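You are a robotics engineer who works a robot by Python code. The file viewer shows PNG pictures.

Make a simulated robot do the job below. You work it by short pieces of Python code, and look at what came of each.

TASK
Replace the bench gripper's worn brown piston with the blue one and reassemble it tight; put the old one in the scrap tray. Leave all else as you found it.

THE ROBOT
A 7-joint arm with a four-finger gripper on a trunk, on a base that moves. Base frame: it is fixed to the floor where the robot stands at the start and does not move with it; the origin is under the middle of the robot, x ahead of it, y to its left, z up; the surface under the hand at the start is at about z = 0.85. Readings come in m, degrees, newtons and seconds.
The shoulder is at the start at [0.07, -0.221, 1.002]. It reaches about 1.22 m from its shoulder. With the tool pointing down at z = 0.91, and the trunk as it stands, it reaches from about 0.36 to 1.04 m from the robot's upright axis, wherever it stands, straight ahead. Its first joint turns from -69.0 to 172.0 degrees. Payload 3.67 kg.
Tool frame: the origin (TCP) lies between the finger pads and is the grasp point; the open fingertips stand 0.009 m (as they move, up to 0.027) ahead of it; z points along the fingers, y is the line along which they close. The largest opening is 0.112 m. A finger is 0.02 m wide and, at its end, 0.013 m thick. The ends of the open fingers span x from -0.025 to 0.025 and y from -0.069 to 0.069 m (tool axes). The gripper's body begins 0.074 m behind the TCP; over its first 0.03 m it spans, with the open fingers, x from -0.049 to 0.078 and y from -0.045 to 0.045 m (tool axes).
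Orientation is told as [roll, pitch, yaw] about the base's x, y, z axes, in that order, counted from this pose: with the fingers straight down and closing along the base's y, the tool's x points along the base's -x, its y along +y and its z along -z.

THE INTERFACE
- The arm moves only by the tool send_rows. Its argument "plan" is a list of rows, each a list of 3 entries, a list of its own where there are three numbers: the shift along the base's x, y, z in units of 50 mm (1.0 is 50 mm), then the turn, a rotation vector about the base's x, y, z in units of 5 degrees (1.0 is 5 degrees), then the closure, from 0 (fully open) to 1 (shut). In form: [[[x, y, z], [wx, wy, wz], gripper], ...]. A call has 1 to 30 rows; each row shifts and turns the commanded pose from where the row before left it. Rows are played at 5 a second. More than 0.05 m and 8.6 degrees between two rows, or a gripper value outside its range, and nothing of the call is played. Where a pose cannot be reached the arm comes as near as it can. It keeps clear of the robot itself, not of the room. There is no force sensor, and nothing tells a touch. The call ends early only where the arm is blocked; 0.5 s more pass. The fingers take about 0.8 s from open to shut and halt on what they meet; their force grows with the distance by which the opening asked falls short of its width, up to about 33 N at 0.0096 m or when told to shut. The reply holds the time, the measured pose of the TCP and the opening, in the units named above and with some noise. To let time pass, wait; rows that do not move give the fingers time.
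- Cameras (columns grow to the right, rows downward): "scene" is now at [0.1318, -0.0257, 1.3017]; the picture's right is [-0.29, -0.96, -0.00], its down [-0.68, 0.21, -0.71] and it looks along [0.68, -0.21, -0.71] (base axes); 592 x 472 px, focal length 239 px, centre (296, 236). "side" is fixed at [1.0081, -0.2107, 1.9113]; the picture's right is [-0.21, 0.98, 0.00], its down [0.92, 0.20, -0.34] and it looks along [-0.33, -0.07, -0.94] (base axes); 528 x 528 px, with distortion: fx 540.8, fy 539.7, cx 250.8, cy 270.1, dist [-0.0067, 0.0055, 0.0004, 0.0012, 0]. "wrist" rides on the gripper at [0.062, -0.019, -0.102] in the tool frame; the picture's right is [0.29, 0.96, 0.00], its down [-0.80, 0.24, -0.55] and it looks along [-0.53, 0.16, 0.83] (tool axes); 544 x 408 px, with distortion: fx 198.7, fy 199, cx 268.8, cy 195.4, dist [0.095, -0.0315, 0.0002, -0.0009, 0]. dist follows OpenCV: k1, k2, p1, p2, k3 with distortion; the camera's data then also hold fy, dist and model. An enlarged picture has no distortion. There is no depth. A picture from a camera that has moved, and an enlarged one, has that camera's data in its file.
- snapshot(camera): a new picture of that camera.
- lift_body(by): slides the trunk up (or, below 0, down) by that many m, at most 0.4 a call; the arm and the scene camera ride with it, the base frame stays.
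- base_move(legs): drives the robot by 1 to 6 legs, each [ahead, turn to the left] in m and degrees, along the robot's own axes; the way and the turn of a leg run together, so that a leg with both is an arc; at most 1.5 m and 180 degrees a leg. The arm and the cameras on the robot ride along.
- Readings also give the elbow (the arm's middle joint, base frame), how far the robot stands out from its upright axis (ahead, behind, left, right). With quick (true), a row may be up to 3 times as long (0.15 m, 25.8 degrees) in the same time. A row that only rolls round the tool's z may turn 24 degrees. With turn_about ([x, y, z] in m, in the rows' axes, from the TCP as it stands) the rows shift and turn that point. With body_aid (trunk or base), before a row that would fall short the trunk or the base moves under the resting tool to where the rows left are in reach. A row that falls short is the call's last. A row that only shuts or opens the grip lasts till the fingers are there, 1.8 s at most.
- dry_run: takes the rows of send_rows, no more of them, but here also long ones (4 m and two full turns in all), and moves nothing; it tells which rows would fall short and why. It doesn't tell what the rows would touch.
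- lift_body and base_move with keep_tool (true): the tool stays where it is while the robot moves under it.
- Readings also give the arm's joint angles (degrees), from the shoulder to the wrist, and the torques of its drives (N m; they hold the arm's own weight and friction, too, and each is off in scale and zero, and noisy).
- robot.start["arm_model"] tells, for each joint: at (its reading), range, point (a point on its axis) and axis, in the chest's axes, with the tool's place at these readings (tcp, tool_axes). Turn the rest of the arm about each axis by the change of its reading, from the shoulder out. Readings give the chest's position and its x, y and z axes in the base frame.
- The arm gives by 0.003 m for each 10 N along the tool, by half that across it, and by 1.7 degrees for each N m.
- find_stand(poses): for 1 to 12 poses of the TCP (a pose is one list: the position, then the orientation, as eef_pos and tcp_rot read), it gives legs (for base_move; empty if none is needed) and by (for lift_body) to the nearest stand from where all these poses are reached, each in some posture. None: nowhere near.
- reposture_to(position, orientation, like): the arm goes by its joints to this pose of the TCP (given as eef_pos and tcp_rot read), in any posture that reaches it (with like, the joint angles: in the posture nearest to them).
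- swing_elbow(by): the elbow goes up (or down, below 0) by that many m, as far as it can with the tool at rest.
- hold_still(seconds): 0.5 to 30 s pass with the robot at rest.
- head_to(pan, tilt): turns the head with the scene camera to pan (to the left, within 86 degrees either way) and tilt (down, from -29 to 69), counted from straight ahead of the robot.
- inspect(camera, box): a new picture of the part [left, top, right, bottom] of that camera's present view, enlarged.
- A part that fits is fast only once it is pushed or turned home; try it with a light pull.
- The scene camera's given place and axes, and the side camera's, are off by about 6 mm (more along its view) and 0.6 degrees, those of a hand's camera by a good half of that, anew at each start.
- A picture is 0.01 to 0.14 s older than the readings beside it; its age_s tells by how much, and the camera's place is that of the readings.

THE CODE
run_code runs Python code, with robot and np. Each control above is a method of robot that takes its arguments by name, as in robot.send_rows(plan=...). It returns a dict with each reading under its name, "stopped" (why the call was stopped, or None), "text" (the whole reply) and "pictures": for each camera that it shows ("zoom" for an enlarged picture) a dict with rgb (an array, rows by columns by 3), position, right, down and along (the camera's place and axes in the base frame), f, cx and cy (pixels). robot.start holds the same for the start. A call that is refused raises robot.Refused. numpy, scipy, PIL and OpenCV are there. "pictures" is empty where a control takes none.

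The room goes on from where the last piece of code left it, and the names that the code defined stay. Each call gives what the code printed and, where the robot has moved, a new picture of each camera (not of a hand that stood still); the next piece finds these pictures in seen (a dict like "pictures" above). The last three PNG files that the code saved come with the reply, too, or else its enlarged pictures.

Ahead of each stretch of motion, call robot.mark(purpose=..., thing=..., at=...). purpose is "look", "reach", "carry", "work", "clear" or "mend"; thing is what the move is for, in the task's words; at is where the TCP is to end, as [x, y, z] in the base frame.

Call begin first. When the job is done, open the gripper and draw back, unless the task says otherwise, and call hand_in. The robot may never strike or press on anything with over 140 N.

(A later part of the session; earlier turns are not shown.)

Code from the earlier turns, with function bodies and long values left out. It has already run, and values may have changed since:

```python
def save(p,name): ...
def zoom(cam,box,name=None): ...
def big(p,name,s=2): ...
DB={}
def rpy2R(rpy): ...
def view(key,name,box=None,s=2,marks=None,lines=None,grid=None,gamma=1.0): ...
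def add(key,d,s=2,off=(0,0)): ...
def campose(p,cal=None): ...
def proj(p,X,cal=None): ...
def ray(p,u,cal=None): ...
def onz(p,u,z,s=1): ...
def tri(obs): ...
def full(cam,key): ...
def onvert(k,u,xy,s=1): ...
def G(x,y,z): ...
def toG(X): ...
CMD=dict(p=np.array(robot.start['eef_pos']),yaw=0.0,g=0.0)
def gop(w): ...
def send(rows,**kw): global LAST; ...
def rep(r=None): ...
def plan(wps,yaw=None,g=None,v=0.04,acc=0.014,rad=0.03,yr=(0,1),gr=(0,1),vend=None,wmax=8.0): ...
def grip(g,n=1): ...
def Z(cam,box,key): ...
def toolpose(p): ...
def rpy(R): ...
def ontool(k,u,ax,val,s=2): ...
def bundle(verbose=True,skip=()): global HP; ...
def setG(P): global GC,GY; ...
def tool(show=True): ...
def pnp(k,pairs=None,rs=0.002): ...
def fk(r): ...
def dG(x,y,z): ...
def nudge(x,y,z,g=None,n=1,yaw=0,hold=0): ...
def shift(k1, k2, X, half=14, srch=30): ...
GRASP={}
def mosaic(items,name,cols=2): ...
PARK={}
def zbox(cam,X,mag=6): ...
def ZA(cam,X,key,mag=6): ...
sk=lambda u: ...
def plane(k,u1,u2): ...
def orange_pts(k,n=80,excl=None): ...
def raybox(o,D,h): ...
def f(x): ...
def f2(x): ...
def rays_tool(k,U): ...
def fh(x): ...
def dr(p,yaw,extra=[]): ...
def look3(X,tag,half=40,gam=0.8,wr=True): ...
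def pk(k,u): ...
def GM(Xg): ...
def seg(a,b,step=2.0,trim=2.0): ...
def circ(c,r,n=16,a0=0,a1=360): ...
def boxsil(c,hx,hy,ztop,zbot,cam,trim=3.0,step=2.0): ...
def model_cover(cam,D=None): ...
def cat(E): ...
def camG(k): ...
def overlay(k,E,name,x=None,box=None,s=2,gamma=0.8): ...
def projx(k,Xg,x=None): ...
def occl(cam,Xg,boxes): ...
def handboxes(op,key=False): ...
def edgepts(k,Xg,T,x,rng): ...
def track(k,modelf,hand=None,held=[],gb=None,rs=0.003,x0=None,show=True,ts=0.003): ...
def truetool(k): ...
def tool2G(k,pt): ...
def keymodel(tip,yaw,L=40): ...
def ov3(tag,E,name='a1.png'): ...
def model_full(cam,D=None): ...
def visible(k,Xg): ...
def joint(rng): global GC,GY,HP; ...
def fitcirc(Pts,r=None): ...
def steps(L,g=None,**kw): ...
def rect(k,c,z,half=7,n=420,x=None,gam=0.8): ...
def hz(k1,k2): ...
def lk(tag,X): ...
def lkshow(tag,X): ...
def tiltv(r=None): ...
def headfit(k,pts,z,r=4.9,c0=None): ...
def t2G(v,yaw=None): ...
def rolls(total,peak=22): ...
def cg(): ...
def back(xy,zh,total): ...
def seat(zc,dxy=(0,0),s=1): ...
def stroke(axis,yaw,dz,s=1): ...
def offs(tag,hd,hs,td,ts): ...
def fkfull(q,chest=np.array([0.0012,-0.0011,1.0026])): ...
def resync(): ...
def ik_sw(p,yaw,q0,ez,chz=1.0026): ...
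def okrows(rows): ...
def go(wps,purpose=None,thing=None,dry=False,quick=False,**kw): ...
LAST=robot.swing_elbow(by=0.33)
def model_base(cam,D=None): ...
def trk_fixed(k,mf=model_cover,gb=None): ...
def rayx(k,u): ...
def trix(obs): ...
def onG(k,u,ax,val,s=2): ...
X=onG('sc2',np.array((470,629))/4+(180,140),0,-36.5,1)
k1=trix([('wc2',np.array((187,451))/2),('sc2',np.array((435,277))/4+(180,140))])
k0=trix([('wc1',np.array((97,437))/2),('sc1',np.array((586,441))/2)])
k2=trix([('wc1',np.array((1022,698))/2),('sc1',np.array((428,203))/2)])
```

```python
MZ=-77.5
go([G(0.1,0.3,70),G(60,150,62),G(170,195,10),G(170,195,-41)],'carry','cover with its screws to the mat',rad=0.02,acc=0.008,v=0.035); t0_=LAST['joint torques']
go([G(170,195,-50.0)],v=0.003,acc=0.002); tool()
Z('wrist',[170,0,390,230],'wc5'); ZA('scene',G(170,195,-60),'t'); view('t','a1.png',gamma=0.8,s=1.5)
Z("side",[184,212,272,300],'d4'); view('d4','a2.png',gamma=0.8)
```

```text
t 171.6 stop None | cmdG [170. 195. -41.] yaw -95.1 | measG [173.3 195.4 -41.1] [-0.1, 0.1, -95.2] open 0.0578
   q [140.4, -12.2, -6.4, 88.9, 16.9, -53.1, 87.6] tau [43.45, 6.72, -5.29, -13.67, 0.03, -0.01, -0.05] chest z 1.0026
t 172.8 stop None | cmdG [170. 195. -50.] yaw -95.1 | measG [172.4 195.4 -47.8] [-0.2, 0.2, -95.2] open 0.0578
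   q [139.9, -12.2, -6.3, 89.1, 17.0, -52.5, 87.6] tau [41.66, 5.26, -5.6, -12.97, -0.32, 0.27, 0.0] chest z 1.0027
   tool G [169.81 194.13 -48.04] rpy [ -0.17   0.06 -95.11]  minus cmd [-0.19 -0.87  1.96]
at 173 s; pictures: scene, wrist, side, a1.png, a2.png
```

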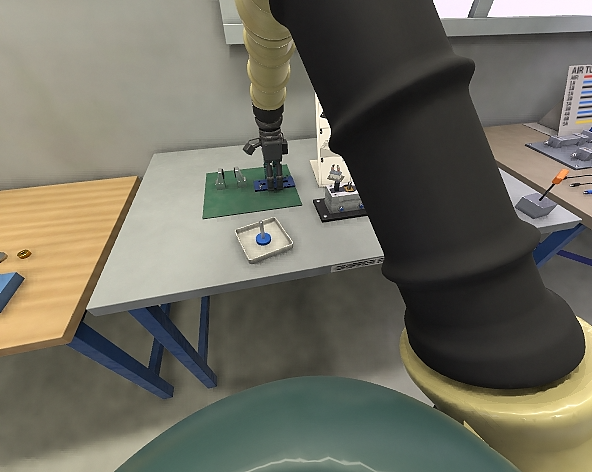

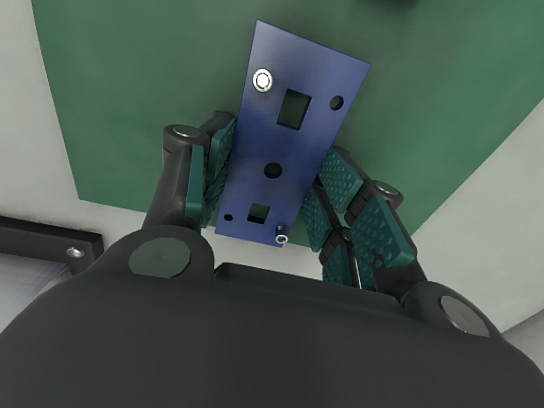

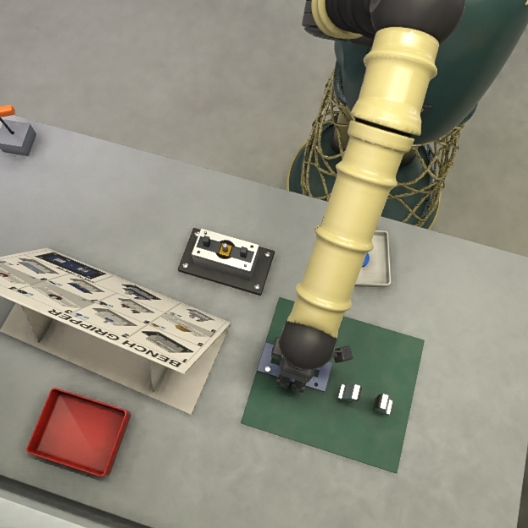

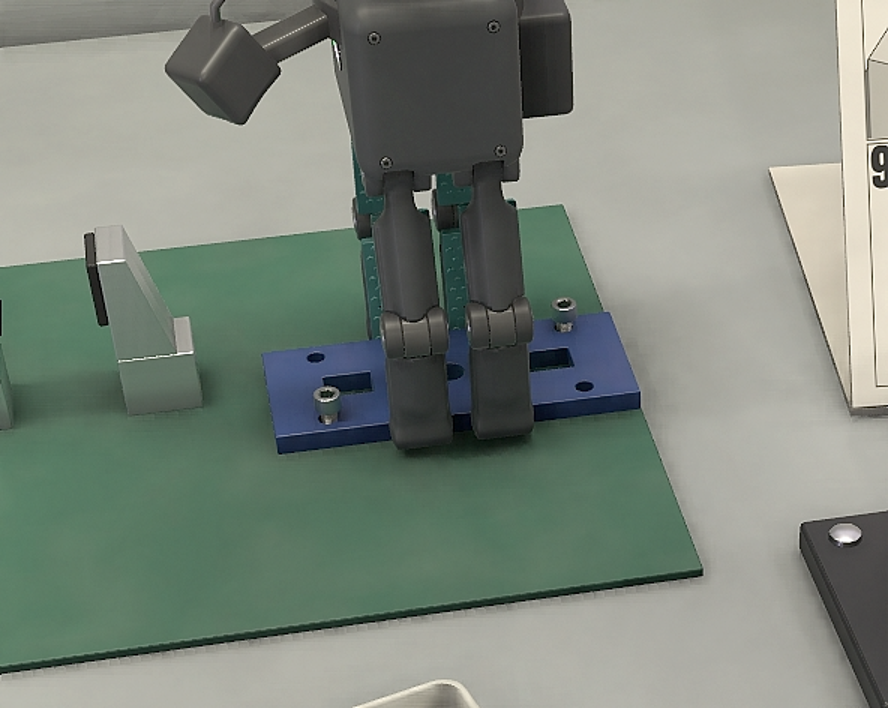

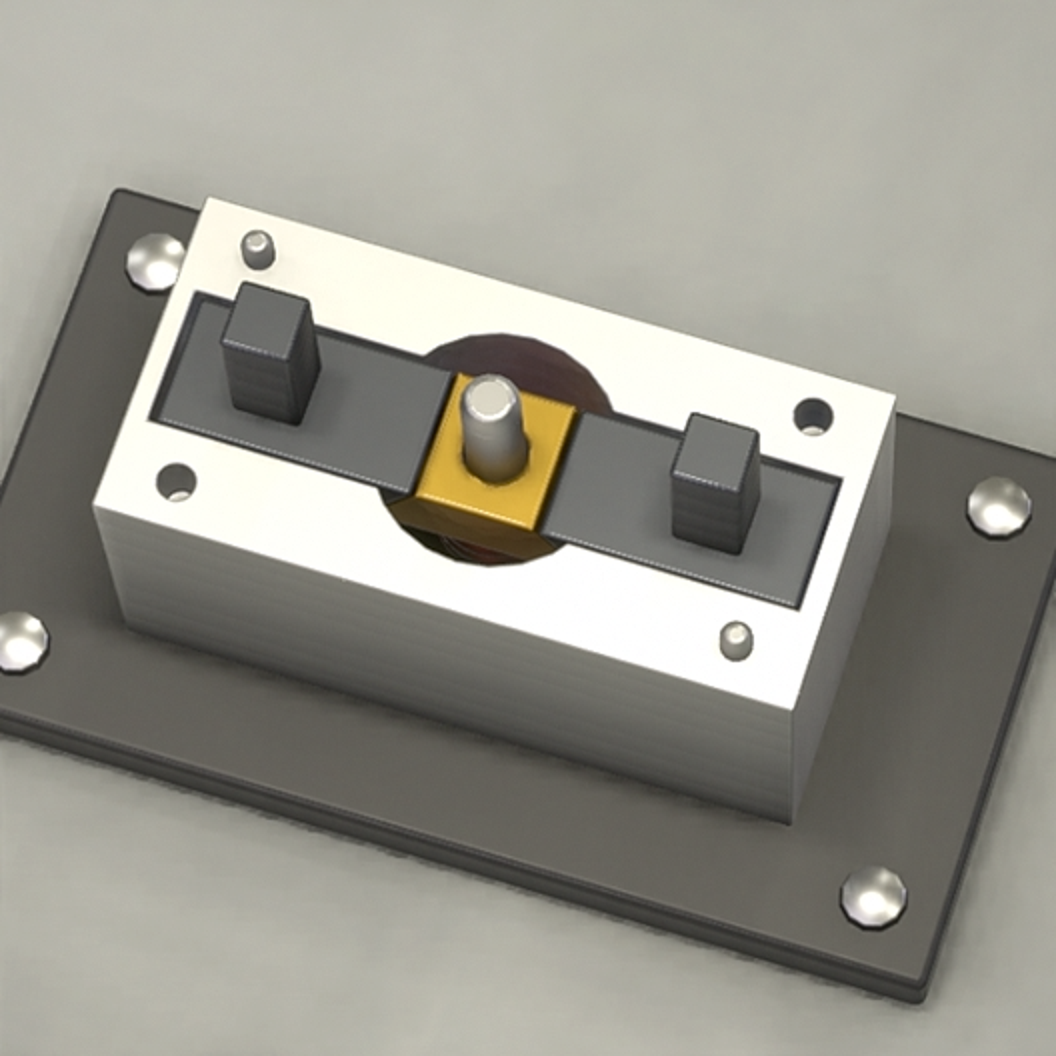

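```python
PARK['cover']=G(170,195,-49.3)
HT=-8.1
for n,us,z in [('housing',[(208,197),(896,396),(792,710),(93,503)],HT),('slot',[(195,291),(840,477),(800,608),(150,420)],HT),('slideR',[(206,297),(450,372),(411,490),(161,417)],HT-1),('slideL',[(586,413),(836,485),(795,604),(541,530)],HT-1),('wedge',[(459,374),(578,407),(535,529),(417,494)],HT-1),('postR',[(242,282),(309,298),(289,357),(222,341)],20),('postL',[(691,414),(758,431),(739,490),(671,473)],20),('postbase',[(232,407),(300,424),(672,537),(740,554)],HT-1),('pins',[(256,242),(735,634)],HT+5),('holes',[(813,416),(176,482)],HT),('rod',[(490,397)],14.2)]:
    print(n,[tuple(np.round(onG('d4',u,2,z)[:2],1).tolist()) for u in us])
print('bore',fitcirc([onG('d4',u,2,HT) for u in [(425,355),(497,334),(560,352),(605,400),(385,505),(430,552),(490,566),(545,552)]]))
```

```text
housing [(-28.5, -59.4), (-28.3, 59.6), (28.8, 59.5), (28.4, -59.6)]
slot [(-11.9, -56.0), (-12.0, 55.0), (11.7, 55.5), (11.9, -55.5)]
slideR [(-11.8, -54.1), (-11.1, -11.6), (10.6, -11.2), (10.5, -54.2)]
slideL [(-10.8, 11.9), (-10.8, 54.7), (10.9, 54.4), (10.9, 11.2)]
wedge [(-11.2, -10.1), (-11.4, 10.3), (11.0, 10.2), (10.9, -10.0)]
postR [(-4.9, -43.1), (-5.4, -32.0), (5.2, -31.8), (5.7, -42.9)]
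postL [(-4.5, 32.2), (-4.9, 43.3), (5.6, 43.4), (6.0, 32.3)]
postbase [(5.4, -43.7), (5.0, -32.1), (5.8, 31.9), (5.3, 43.3)]
pins [(-21.2, -48.2), (20.8, 47.4)]
holes [(-20.9, 47.7), (21.0, -47.9)]
rod [(0.0, -0.1)]
bore [ 0.1621 -0.4866 20.2164]
at 173 s; pictures: none, as the robot has not moved
```

```python
robot.mark(purpose='clear',thing='cover',at=list(map(float,G(170,195,0))))
grip(gop(74))
go([G(170,195,5),G(40,110,68),G(0.3,52.6,62),G(0.3,52.6,27.5)],'reach','left slide',g=gop(30),gr=(0.25,0.75),rad=0.025,acc=0.01); tool()
def model_house(cam,D=None):
    E=model_base(cam); z=HT-0.1
    for s in(-1,1):
        E+=[seg((s*28.6,-59.5,z),(s*28.6,59.5,z),2,2),seg((-28.6,s*59.55,z),(28.6,s*59.55,z),2,2)]
    return E
GB=[((-30,-61,-66),(30,61,HT+1))]
Z('wrist',[170,0,390,260],'wl1'); track('wl1',model_house,handboxes(30),gb=GB); overlay('wl1',model_house(camG('wl1')),'a1.png',x=DB['wl1']['x'])
```

```text
t 173.3 stop None | cmdG [170. 195. -50.] yaw -95.1 | measG [171.8 194.1 -49.5] [-0.2, 0.0, -95.1] open 0.0734
   q [139.8, -12.1, -6.3, 89.1, 17.1, -52.4, 87.5] tau [42.83, 6.15, -5.15, -12.91, -0.08, 0.07, 0.01] chest z 1.0026
t 176.4 stop None | cmdG [ 0.3 52.6 27.5] yaw -95.1 | measG [ 2.7 53.3 25.8] [-0.1, -0.4, -95.1] open 0.03
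   q [159.9, -5.7, -11.5, 114.5, 12.1, -47.3, 77.8] tau [28.71, -0.49, -3.42, -12.67, -0.02, -0.04, 0.02] chest z 1.003
   tool G [ 1.88 51.49 27.03] rpy [ -0.06  -0.15 -95.16]  minus cmd [ 1.58 -1.11 -0.47]
wl1 tool G [ 0.72 50.55 25.47] rpy [ -0.06  -0.24 -95.11] -cmd [ 0.42 -2.05 -2.03] n 107 / 108 med res 0.08
at 176 s; pictures: scene, wrist, side, a1.png
```

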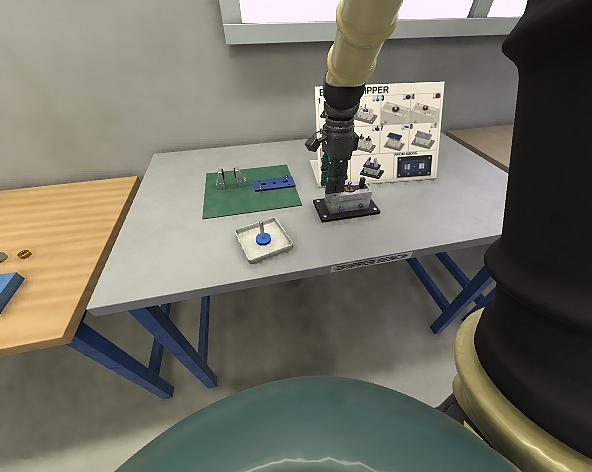

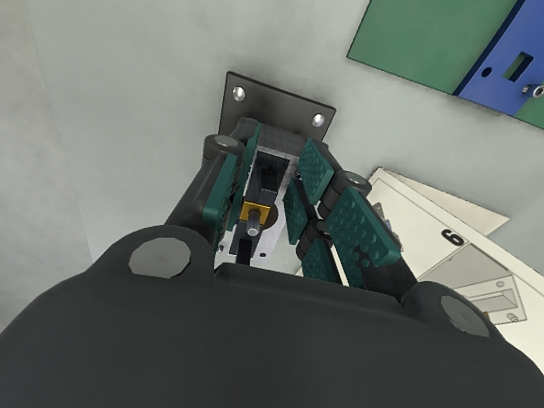

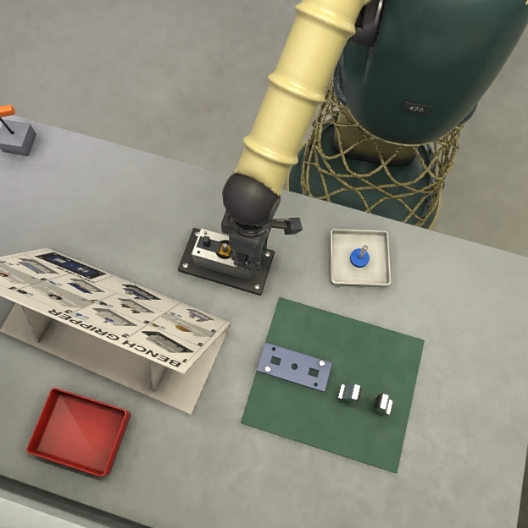

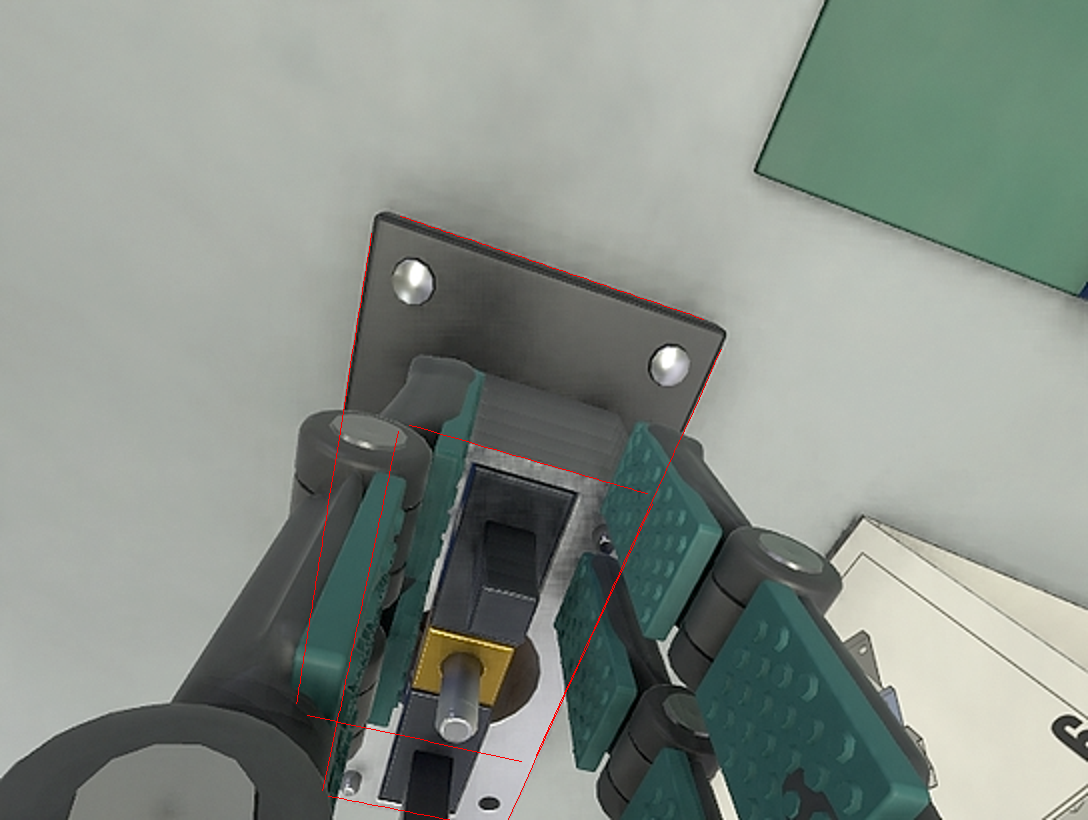

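```python
grip(1.0); GRASP['slideL']=CMD['p'].copy()
Z('wrist',[170,0,390,260],'wl2'); track('wl2',model_house,handboxes(12),gb=GB)
go([CMD['p']+[0,0,0.028]],'carry','left slide out of the housing',v=0.007,acc=0.003); tool()
Z('wrist',[170,0,390,260],'wl3'); track('wl3',model_house,handboxes(12),gb=GB)
ZA('scene',G(0,10,0),'sl3'); trk_fixed('sl3',model_house,GB); view('sl3','a1.png',gamma=0.7); mosaic([('wl2',[170,150,370,400],3,0.7),('wl3',[170,150,370,400],3,0.7)],'a2.png')
```

```text
t 177.2 stop None | cmdG [ 0.3 52.6 27.5] yaw -95.1 | measG [ 2.9 52.2 27.9] [-0.2, -0.4, -95.1] open 0.012
   q [160.0, -5.7, -11.5, 114.4, 12.1, -47.5, 77.9] tau [29.52, -0.09, -3.3, -12.8, 0.04, 0.37, -0.02] chest z 1.003
wl2 tool G [ 1.03 50.45 26.35] rpy [ -0.16  -0.22 -95.11] -cmd [ 0.73 -2.15 -1.15] n 79 / 79 med res 0.06
t 179.3 stop None | cmdG [ 0.3 52.6 55.5] yaw -95.1 | measG [ 3.1 52.  56.2] [-0.1, -0.3, -95.1] open 0.012
   q [161.8, -6.1, -12.0, 113.1, 11.8, -50.7, 77.9] tau [28.9, 0.4, -4.14, -13.49, -0.07, 0.07, -0.11] chest z 1.003
   tool G [ 2.55 50.93 55.55] rpy [  0.06  -0.05 -95.08]  minus cmd [ 2.25 -1.67  0.05]
wl3 tool G [ 1.   49.92 54.84] rpy [  0.05  -0.12 -95.07] -cmd [ 0.7  -2.68 -0.66] n 90 / 90 med res 0.08
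sl3 [-0.5   0.11  0.35] [ 0.  0. -0.] 304 345 0.26
at 179 s; pictures: scene, wrist, side, a1.png, a2.png
```

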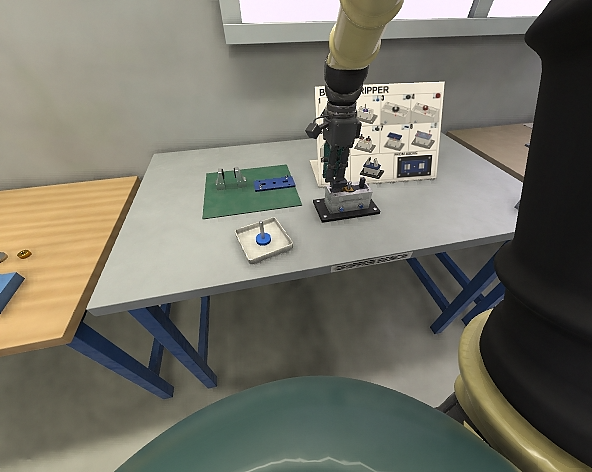

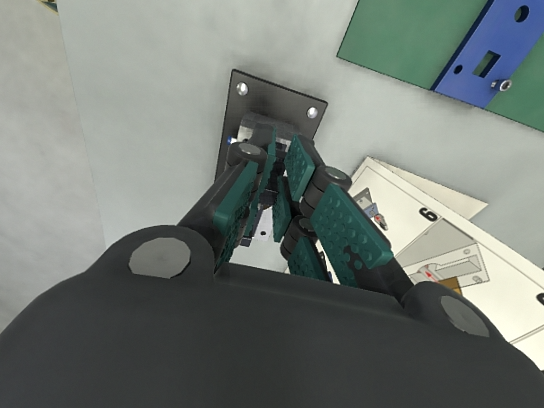

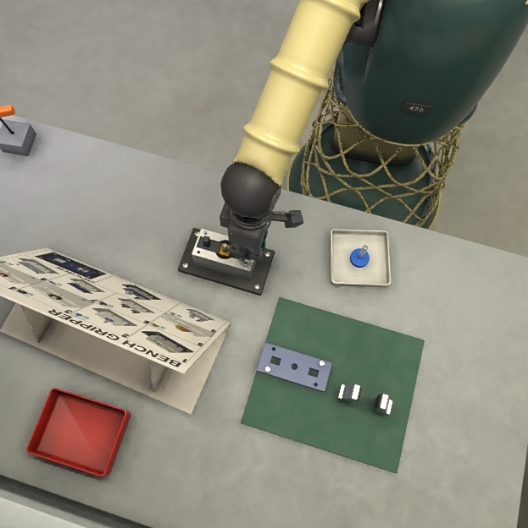

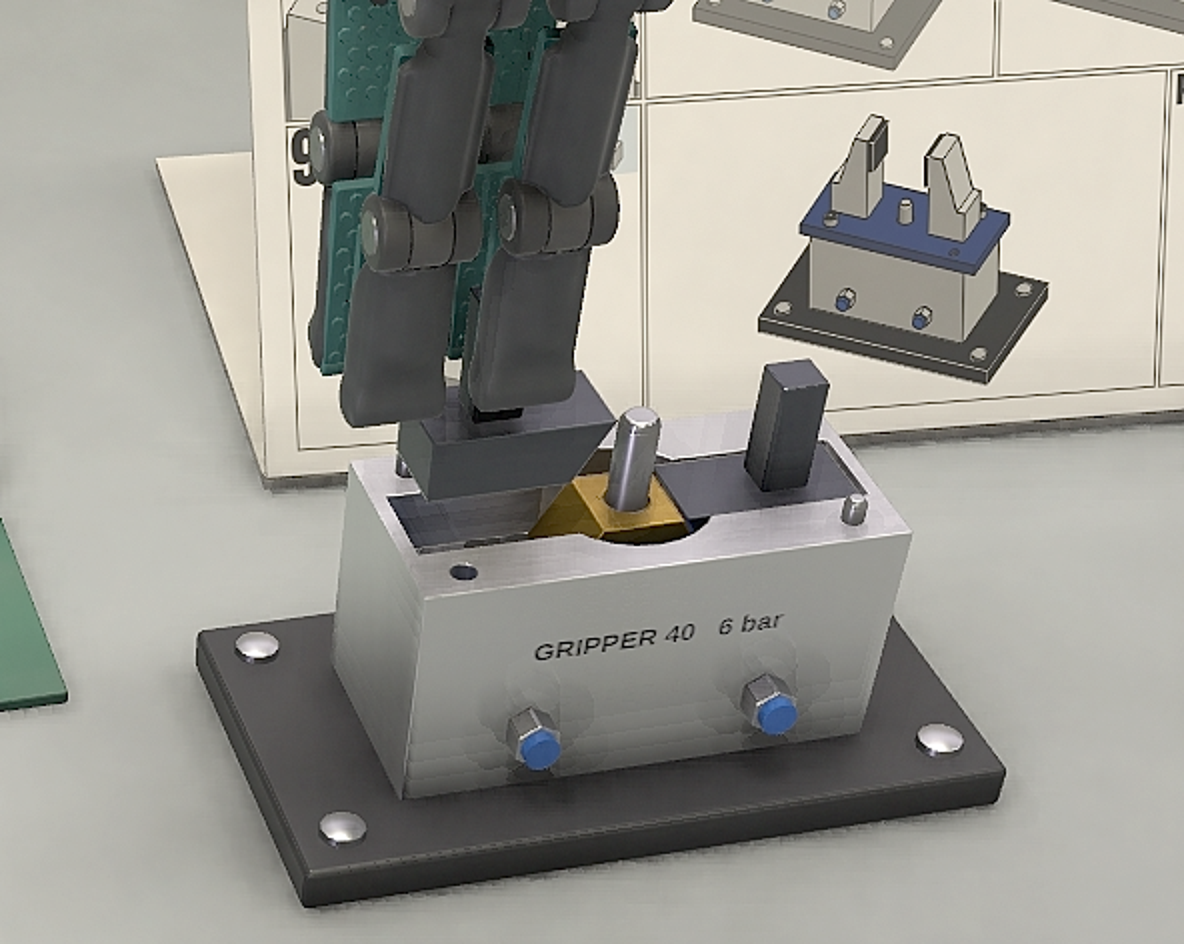

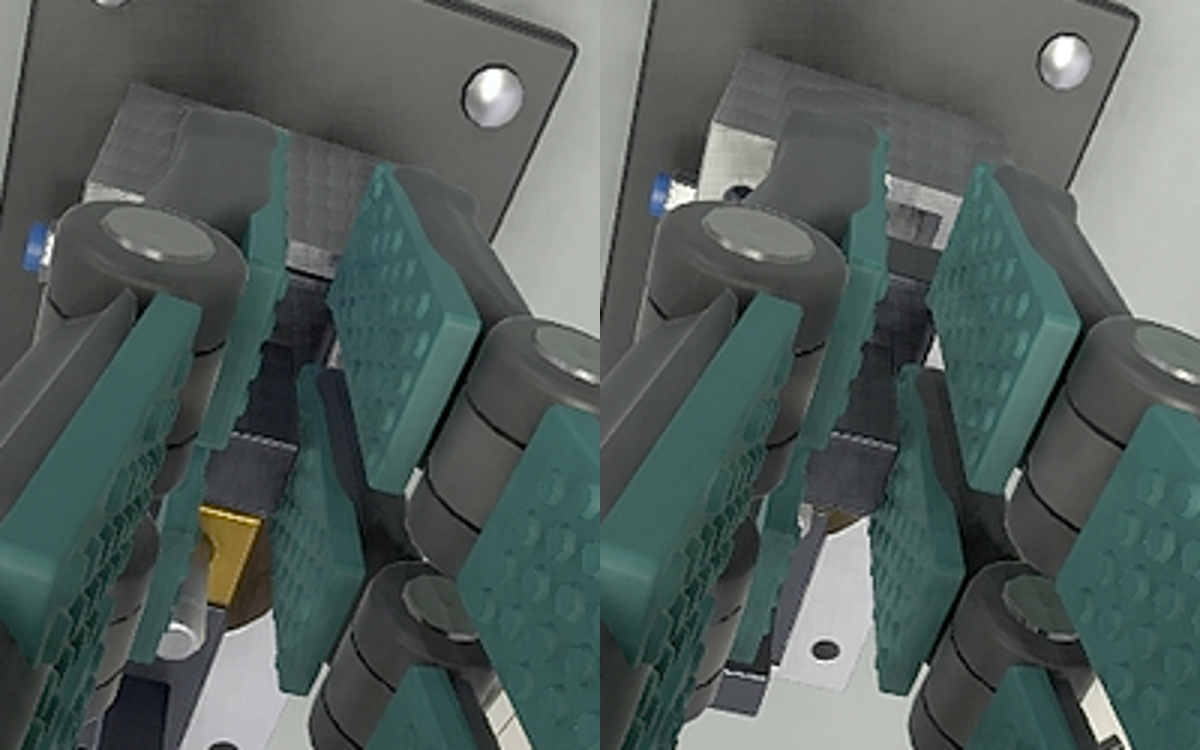

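```python
Q=[onG('sl3',u,0,-10.2) for u in [(425,447),(616,421),(428,500),(571,482)]]; print(np.round(Q,1))
print('wedge',np.round([onG('sl3',u,0,11) for u in [(573,475),(527,535)]],1),np.round([onG('sl3',u,0,-11) for u in [(604,530),(688,519)]],1))
drop=cg()[2]-(Q[2][2]+Q[3][2])/2; print('bottom below cmd',drop)
SLD=drop
zc=MZ+drop
go([G(0.3,52.6,72),G(70,380,40),G(75,410,10),G(75,410,zc+6)],'carry','left slide to the mat',rad=0.015,acc=0.01)
go([G(75,410,zc-0.5)],v=0.003,acc=0.002); tool()
```

```text
[[-10.2  56.4  19.8]
 [-10.2  11.   20.2]
 [-10.2  54.2   5.4]
 [-10.2  19.6   5.1]]
wedge [[ 11.    9.3  -8. ]
 [ 11.   18.9 -23.7]] [[-11.    9.7  -9. ]
 [-11.  -11.2  -9.1]]
bottom below cmd 50.2519820835036
t 182.8 stop None | cmdG [ 75.  410.  -21.2] yaw -95.1 | measG [ 76.7 409.2 -21. ] [-0.1, -0.3, -95.1] open 0.012
   q [145.6, -12.5, 19.5, 92.1, -1.7, -51.7, 119.2] tau [38.66, 13.98, -0.58, -13.67, 0.03, -0.05, -0.06] chest z 1.003
t 183.9 stop None | cmdG [ 75.  410.  -27.7] yaw -95.1 | measG [ 75.9 409.2 -25.3] [0.2, -0.3, -95.1] open 0.012
   q [145.4, -12.8, 19.4, 92.1, -1.6, -51.2, 119.2] tau [32.88, 12.61, -1.01, -11.09, -0.01, 0.1, -0.07] chest z 1.0031
   tool G [ 75.27 408.93 -24.21] rpy [  0.19  -0.22 -95.13]  minus cmd [ 0.27 -1.07  3.54]
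at 184 s; pictures: scene, wrist, side
```

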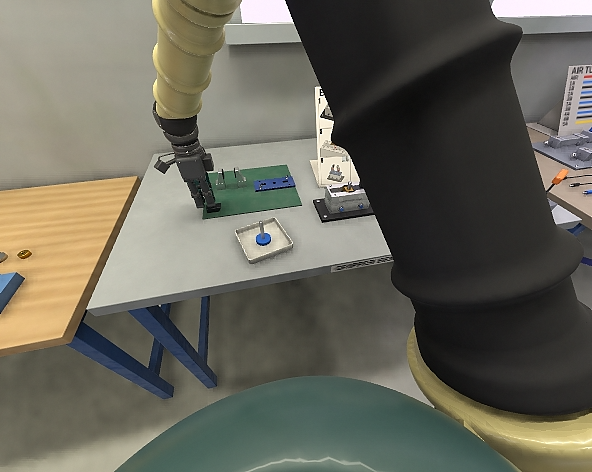

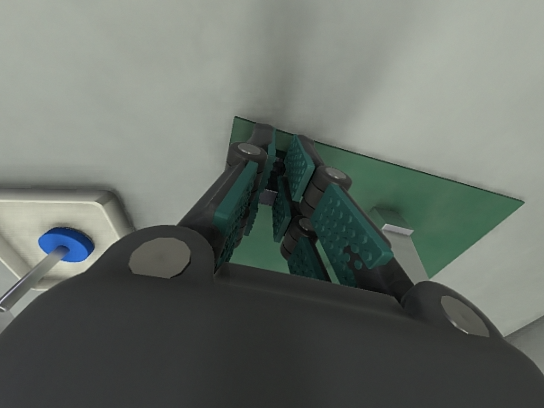

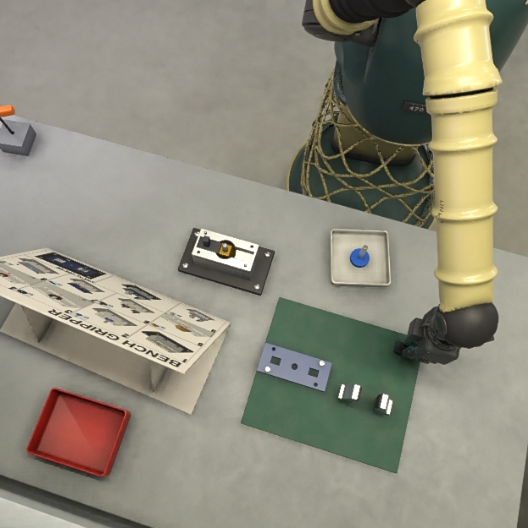

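```python
PARK['slideL']=G(75,410,-25.2)
robot.mark(purpose='clear',thing='left slide',at=list(map(float,G(75,410,15))))
steps([(0,0,1.5,0),(0,0,0,0)],g=gop(30))
go([G(75,410,25),G(10,60,66),G(0,-50.5,66),G(0,-50.5,28.3)],'reach','right slide',rad=0.025,acc=0.011); tool()
Z('wrist',[170,0,390,260],'wr1'); track('wr1',model_house,handboxes(30),gb=GB); overlay('wr1',model_house(camG('wr1')),'a1.png',x=DB['wr1']['x'])
```

```text
t 184.4 stop None | cmdG [ 75.  410.  -26.2] yaw -95.1 | measG [ 76.8 410.  -26.5] [0.2, -0.4, -95.1] open 0.0304
   q [145.4, -12.9, 19.3, 92.2, -1.6, -51.2, 119.1] tau [37.75, 14.9, -0.16, -13.75, 0.04, -0.11, -0.08] chest z 1.0028
t 188.4 stop None | cmdG [  0.  -50.5  28.3] yaw -95.1 | measG [  1.1 -49.3  28.4] [-0.3, 0.1, -95.2] open 0.0304
   q [163.3, 17.5, -6.6, 113.0, -19.5, -49.6, 96.3] tau [27.61, -13.68, 3.77, -12.61, -0.09, -0.05, -0.04] chest z 1.0031
   tool G [  0.83 -50.91  28.12] rpy [ -0.21  -0.   -95.14]  minus cmd [ 0.83 -0.41 -0.18]
wr1 tool G [ -0.39 -54.19  26.39] rpy [ -0.29  -0.01 -95.15] -cmd [-0.39 -3.69 -1.91] n 104 / 110 med res 0.09
at 188 s; pictures: scene, wrist, side, a1.png
```

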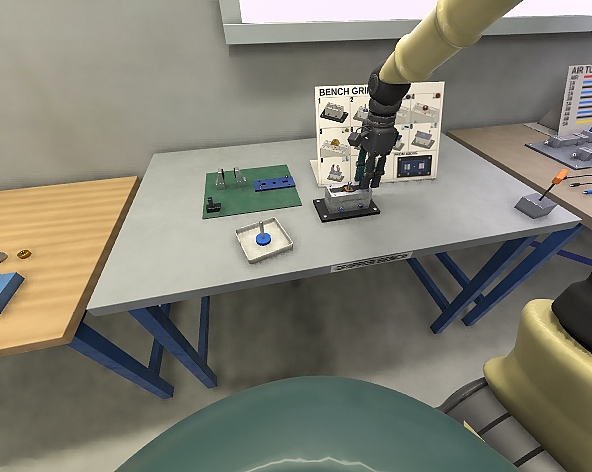

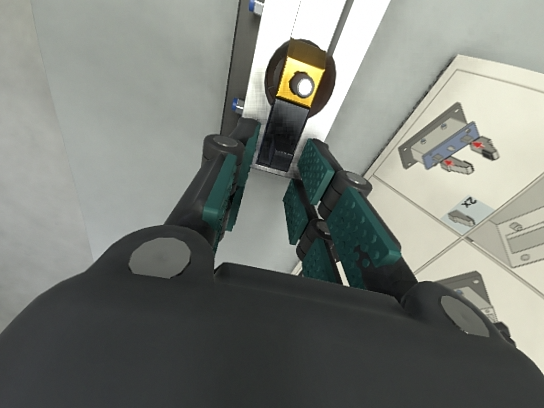

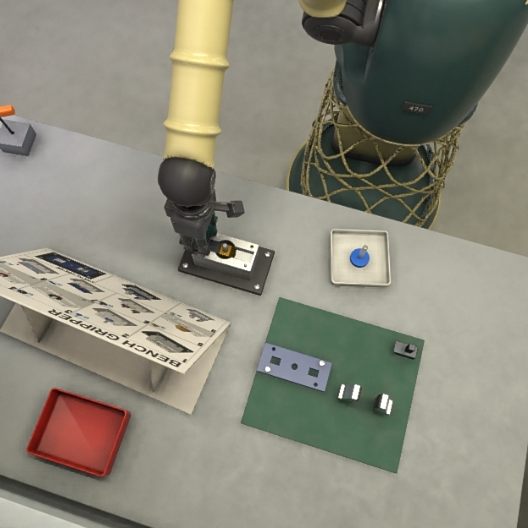

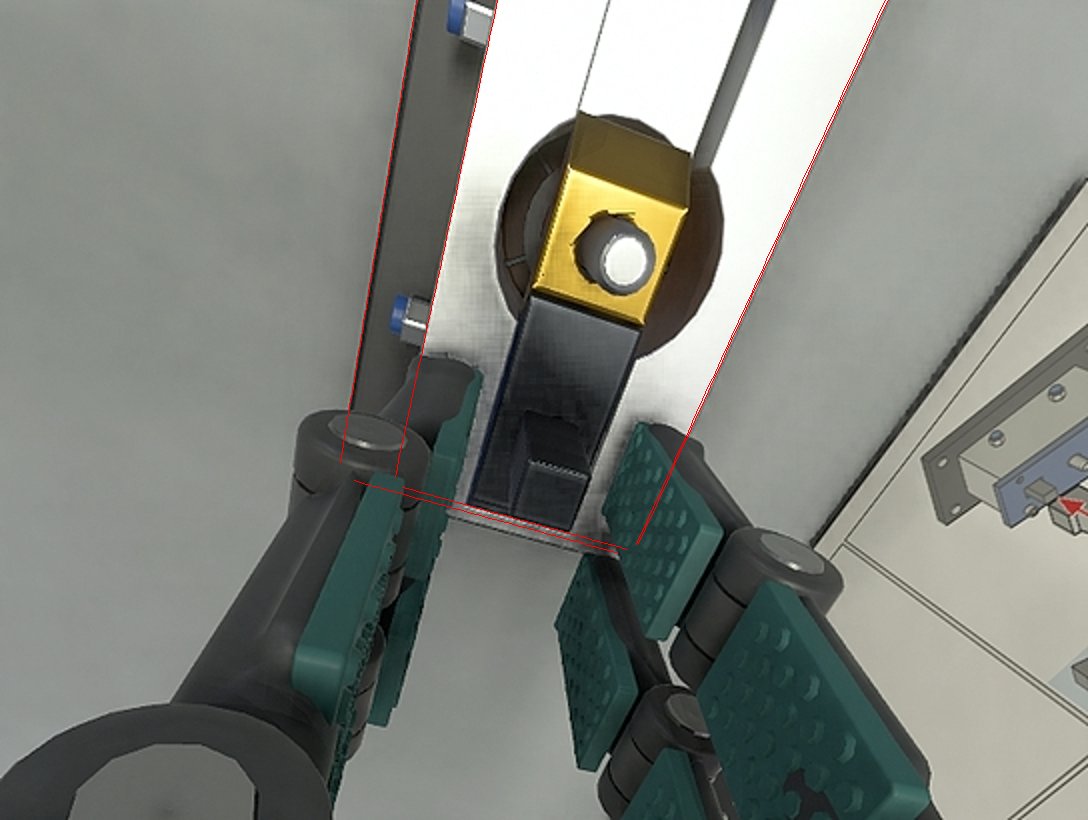

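```python
def model_house(cam,D=None):
    E=model_base(cam); z=HT-0.1
    for s in(-1,1):
        E+=[seg((s*28.6,-59.5,z),(s*28.6,59.5,z),2,2),seg((-28.6,s*59.55,z),(28.6,s*59.55,z),2,2)]
        E+=[circ((0,0,z),20.1,20,-50+90*(1-s),50+90*(1-s)),circ((s*21.0,-s*47.8,z),3.0,12)]
        E+=[seg((-11.9,s*55.5,z),(11.9,s*55.5,z),2,2)]
    return E
track('wr1',model_house,handboxes(30),gb=GB); track('wl1',model_house,handboxes(30),gb=GB)
print([np.round(ontool('wr1',u,2,6.8),1) for u in [(530,460),(587,476),(570,530),(512,514)]])
grip(1.0); GRASP['slideR']=CMD['p'].copy()
Z('wrist',[170,0,390,260],'wr2'); track('wr2',model_house,handboxes(12),gb=GB)
go([CMD['p']+[0,0,0.028]],'carry','right slide out of the housing',v=0.008,acc=0.004); tool()
Z('wrist',[170,0,390,260],'wr3'); track('wr3',model_house,handboxes(12),gb=GB,held=[((-3,-12,8),(42,12,55))])
ZA('scene',G(0,10,0),'sr3'); trk_fixed('sr3',model_house,GB); view('sr3','a1.png',gamma=0.7); overlay('wr3',model_house(camG('wr3')),'a2.png',x=DB['wr3']['x'],s=1.6)
```

```text
wr1 tool G [ -0.24 -50.82  25.83] rpy [ -0.43   0.03 -95.18] -cmd [-0.24 -0.32 -2.47] n 157 / 157 med res 0.31
wl1 tool G [ 0.69 50.33 25.  ] rpy [ -0.04  -0.14 -95.05] -cmd [ 0.39 -2.27 -2.5 ] n 146 / 147 med res 0.16
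[array([18.5, -4.9,  6.8]), array([18.6,  5.4,  6.8]), array([8. , 6.1, 6.8]), array([ 8. , -5. ,  6.8])]
t 189.0 stop None | cmdG [  0.  -50.5  28.3] yaw -95.1 | measG [  1.6 -49.   28.3] [-0.3, 0.1, -95.2] open 0.012
   q [163.3, 17.5, -6.6, 113.0, -19.5, -49.6, 96.3] tau [27.08, -14.49, 3.72, -11.85, -0.06, -0.01, 0.03] chest z 1.0031
wr2 tool G [  0.23 -51.31  26.06] rpy [ -0.4    0.02 -95.17] -cmd [ 0.23 -0.81 -2.24] n 147 / 150 med res 0.23
t 190.7 stop None | cmdG [  0.  -50.5  56.3] yaw -95.1 | measG [  1.5 -51.3  56.5] [-0.3, 0.1, -95.2] open 0.012
   q [165.1, 17.1, -6.7, 111.6, -18.6, -52.7, 95.5] tau [27.51, -14.16, 4.13, -13.0, -0.07, -0.02, -0.07] chest z 1.0031
   tool G [ -0.08 -51.52  56.19] rpy [ -0.2    0.03 -95.03]  minus cmd [-0.08 -1.02 -0.11]
wr3 tool G [  0.58 -52.85  53.88] rpy [ -0.24   0.03 -95.12] -cmd [ 0.58 -2.35 -2.42] n 208 / 214 med res 0.16
sr3 [-0.27  0.14  0.29] [ 0.  0. -0.] 391 429 0.31
at 191 s; pictures: scene, wrist, side, a1.png, a2.png
```

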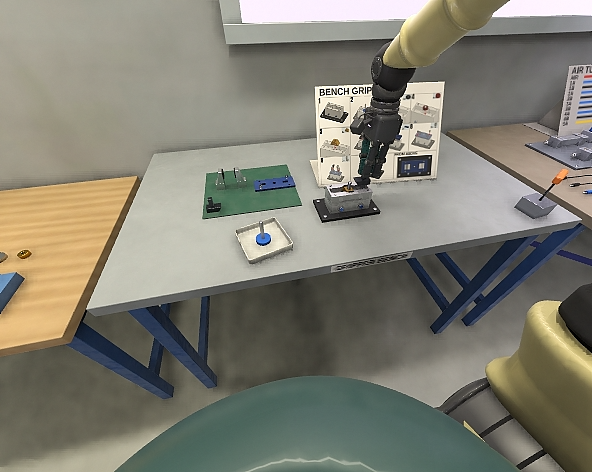

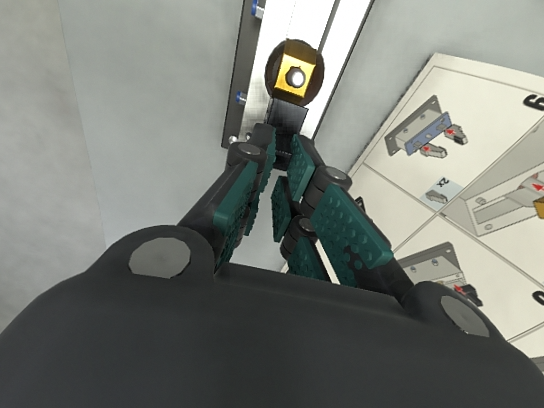

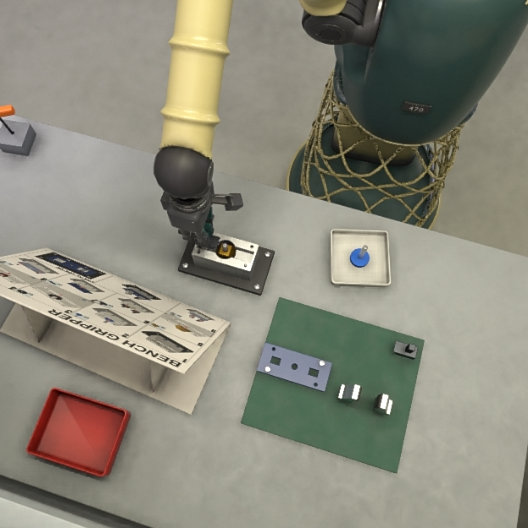

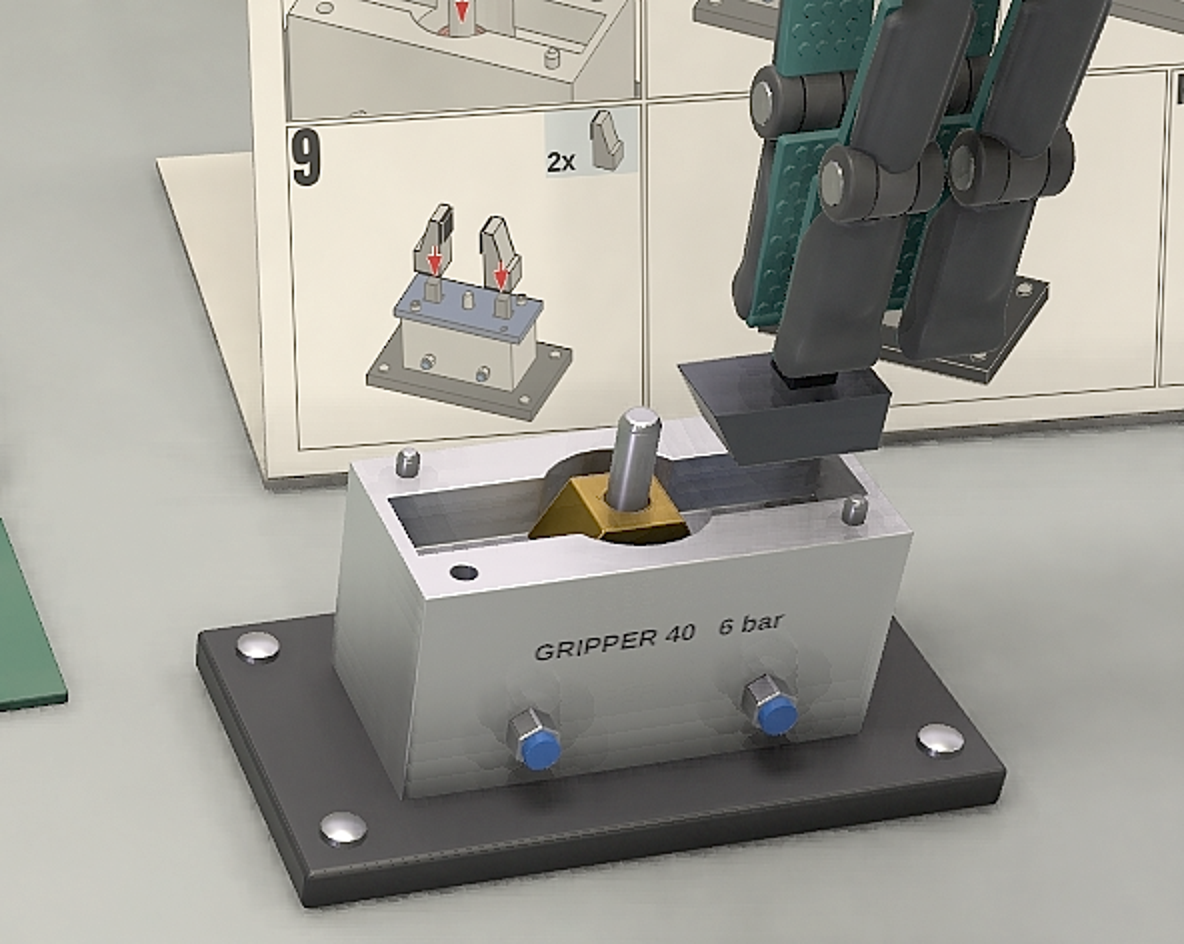

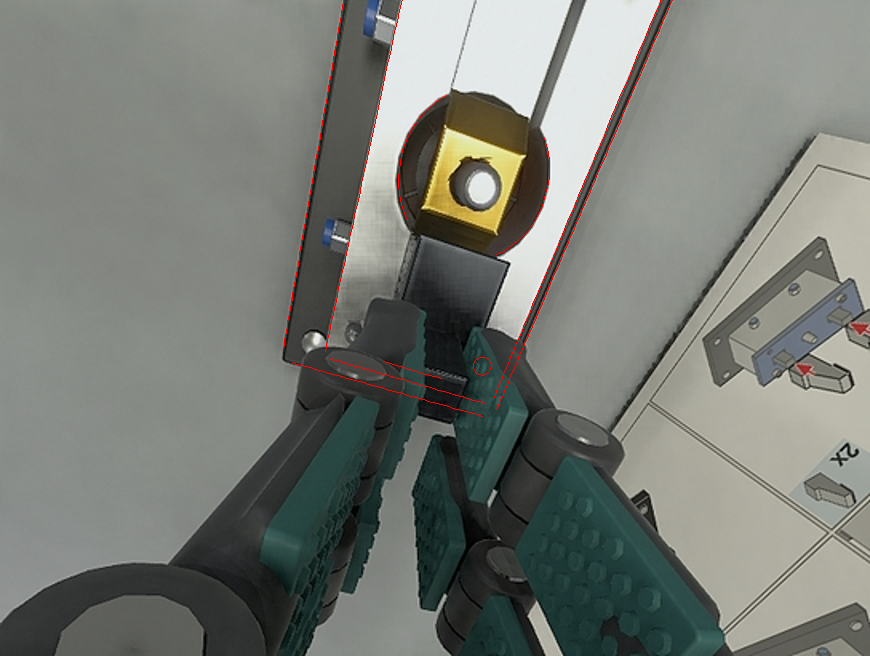

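```python
zc=-25.2+0.8
go([G(0,-50.5,80),G(15,40,80),G(75,315,25),G(75,315,zc+6)],'carry','right slide to the mat',rad=0.015,acc=0.01)
go([G(75,315,zc-0.7)],v=0.003,acc=0.002); tool()
Z("side",[184,212,272,300],'d5'); view('d5','a2.png',box=[130,120,370,330],s=4,gamma=0.7)
```

```text
t 194.0 stop None | cmdG [ 75.  315.  -18.4] yaw -95.1 | measG [ 76.7 316.4 -18.4] [-0.3, 0.1, -95.2] open 0.012
   q [147.7, -6.2, 15.8, 98.3, -4.3, -49.3, 114.5] tau [37.52, 9.41, 0.67, -13.79, 0.0, -0.17, -0.02] chest z 1.0029
t 195.1 stop None | cmdG [ 75.  315.  -25.1] yaw -95.1 | measG [ 75.3 313.9 -23.9] [-0.2, 0.1, -95.2] open 0.012
   q [147.4, -6.2, 15.6, 98.6, -4.3, -48.6, 114.4] tau [34.88, 9.02, 0.16, -12.17, -0.04, 0.28, -0.08] chest z 1.0027
   tool G [ 73.7  313.55 -23.58] rpy [ -0.06   0.04 -95.06]  minus cmd [-1.3  -1.45  1.52]
at 195 s; pictures: scene, wrist, side, a2.png
```

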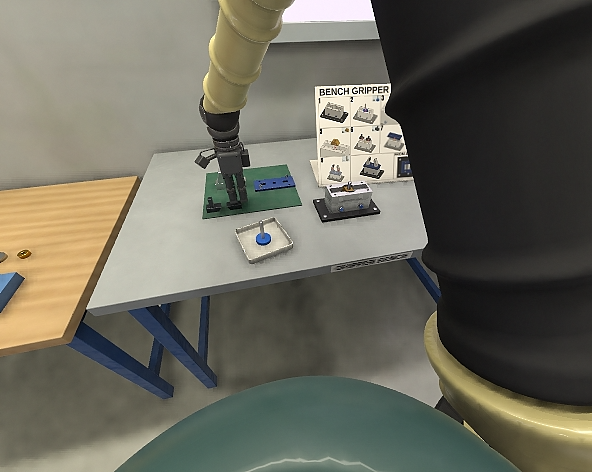

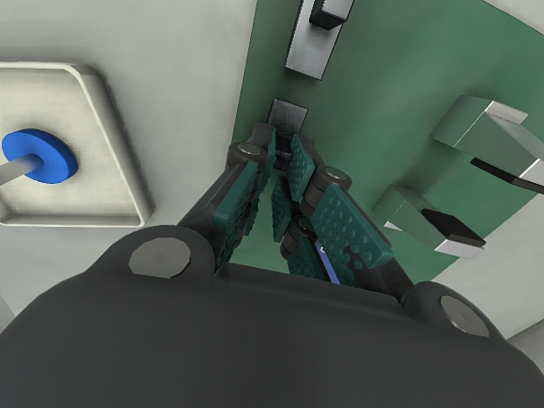

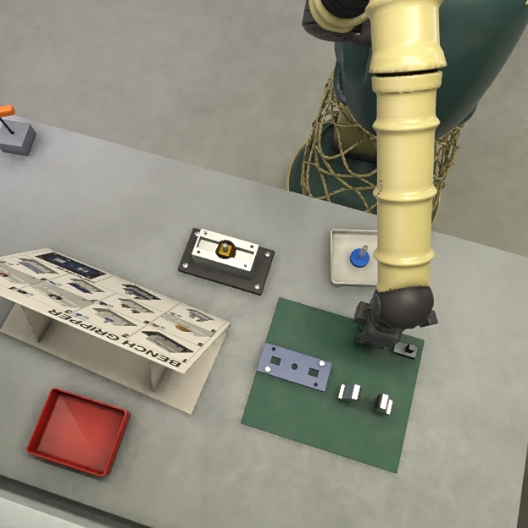

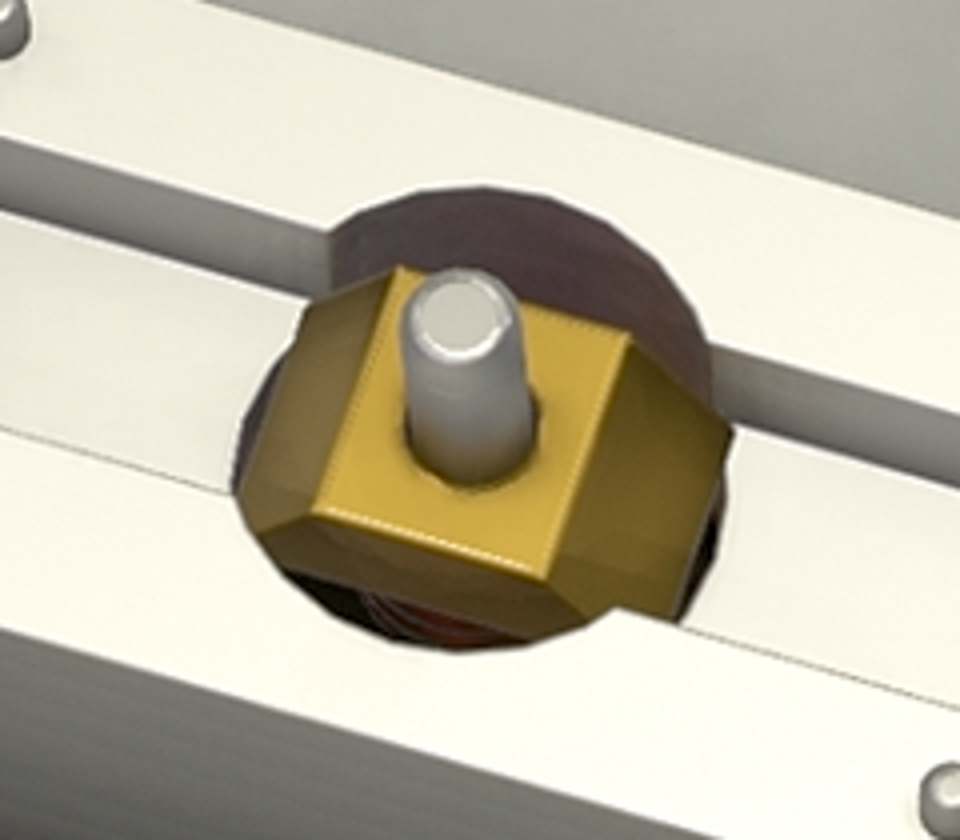

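```python
PARK['slideR']=G(75,315,-24.2)
robot.mark(purpose='clear',thing='right slide',at=list(map(float,G(75,315,15))))
steps([(0,0,0.7,0),(0,0,0,0)],g=gop(29))
go([G(75,315,25),G(10,60,60),G(0,-14,58),G(0,-14,26)],'reach','worn piston, by its rod',rad=0.022,acc=0.011); tool()
Z('wrist',[190,40,380,240],'wp1'); track('wp1',model_house,handboxes(29),gb=GB); overlay('wp1',model_house(camG('wp1')),'a1.png',x=DB['wp1']['x'])
```

```text
t 195.9 stop None | cmdG [ 75.  315.  -24.4] yaw -95.1 | measG [ 77.2 315.2 -25.4] [-0.2, 0.1, -95.2] open 0.0291
   q [147.3, -6.3, 15.6, 98.5, -4.3, -48.6, 114.4] tau [36.95, 8.73, 0.57, -13.16, 0.01, -0.09, 0.01] chest z 1.0026
t 199.2 stop None | cmdG [ -0. -14.  26.] yaw -95.1 | measG [ -1.1 -13.9  25.8] [-0.3, 0.1, -95.1] open 0.0291
   q [162.9, 15.3, -4.3, 114.1, -17.8, -48.7, 98.2] tau [27.14, -11.6, 3.72, -12.9, -0.11, -0.11, -0.02] chest z 1.0028
   tool G [ -2.14 -13.58  25.93] rpy [ -0.17   0.18 -95.  ]  minus cmd [-2.14  0.42 -0.07]
wp1 tool G [ -2.29 -16.84  24.81] rpy [ -0.27   0.28 -95.09] -cmd [-2.29 -2.84 -1.19] n 94 / 114 med res 0.1
at 199 s; pictures: scene, wrist, side, a1.png
```

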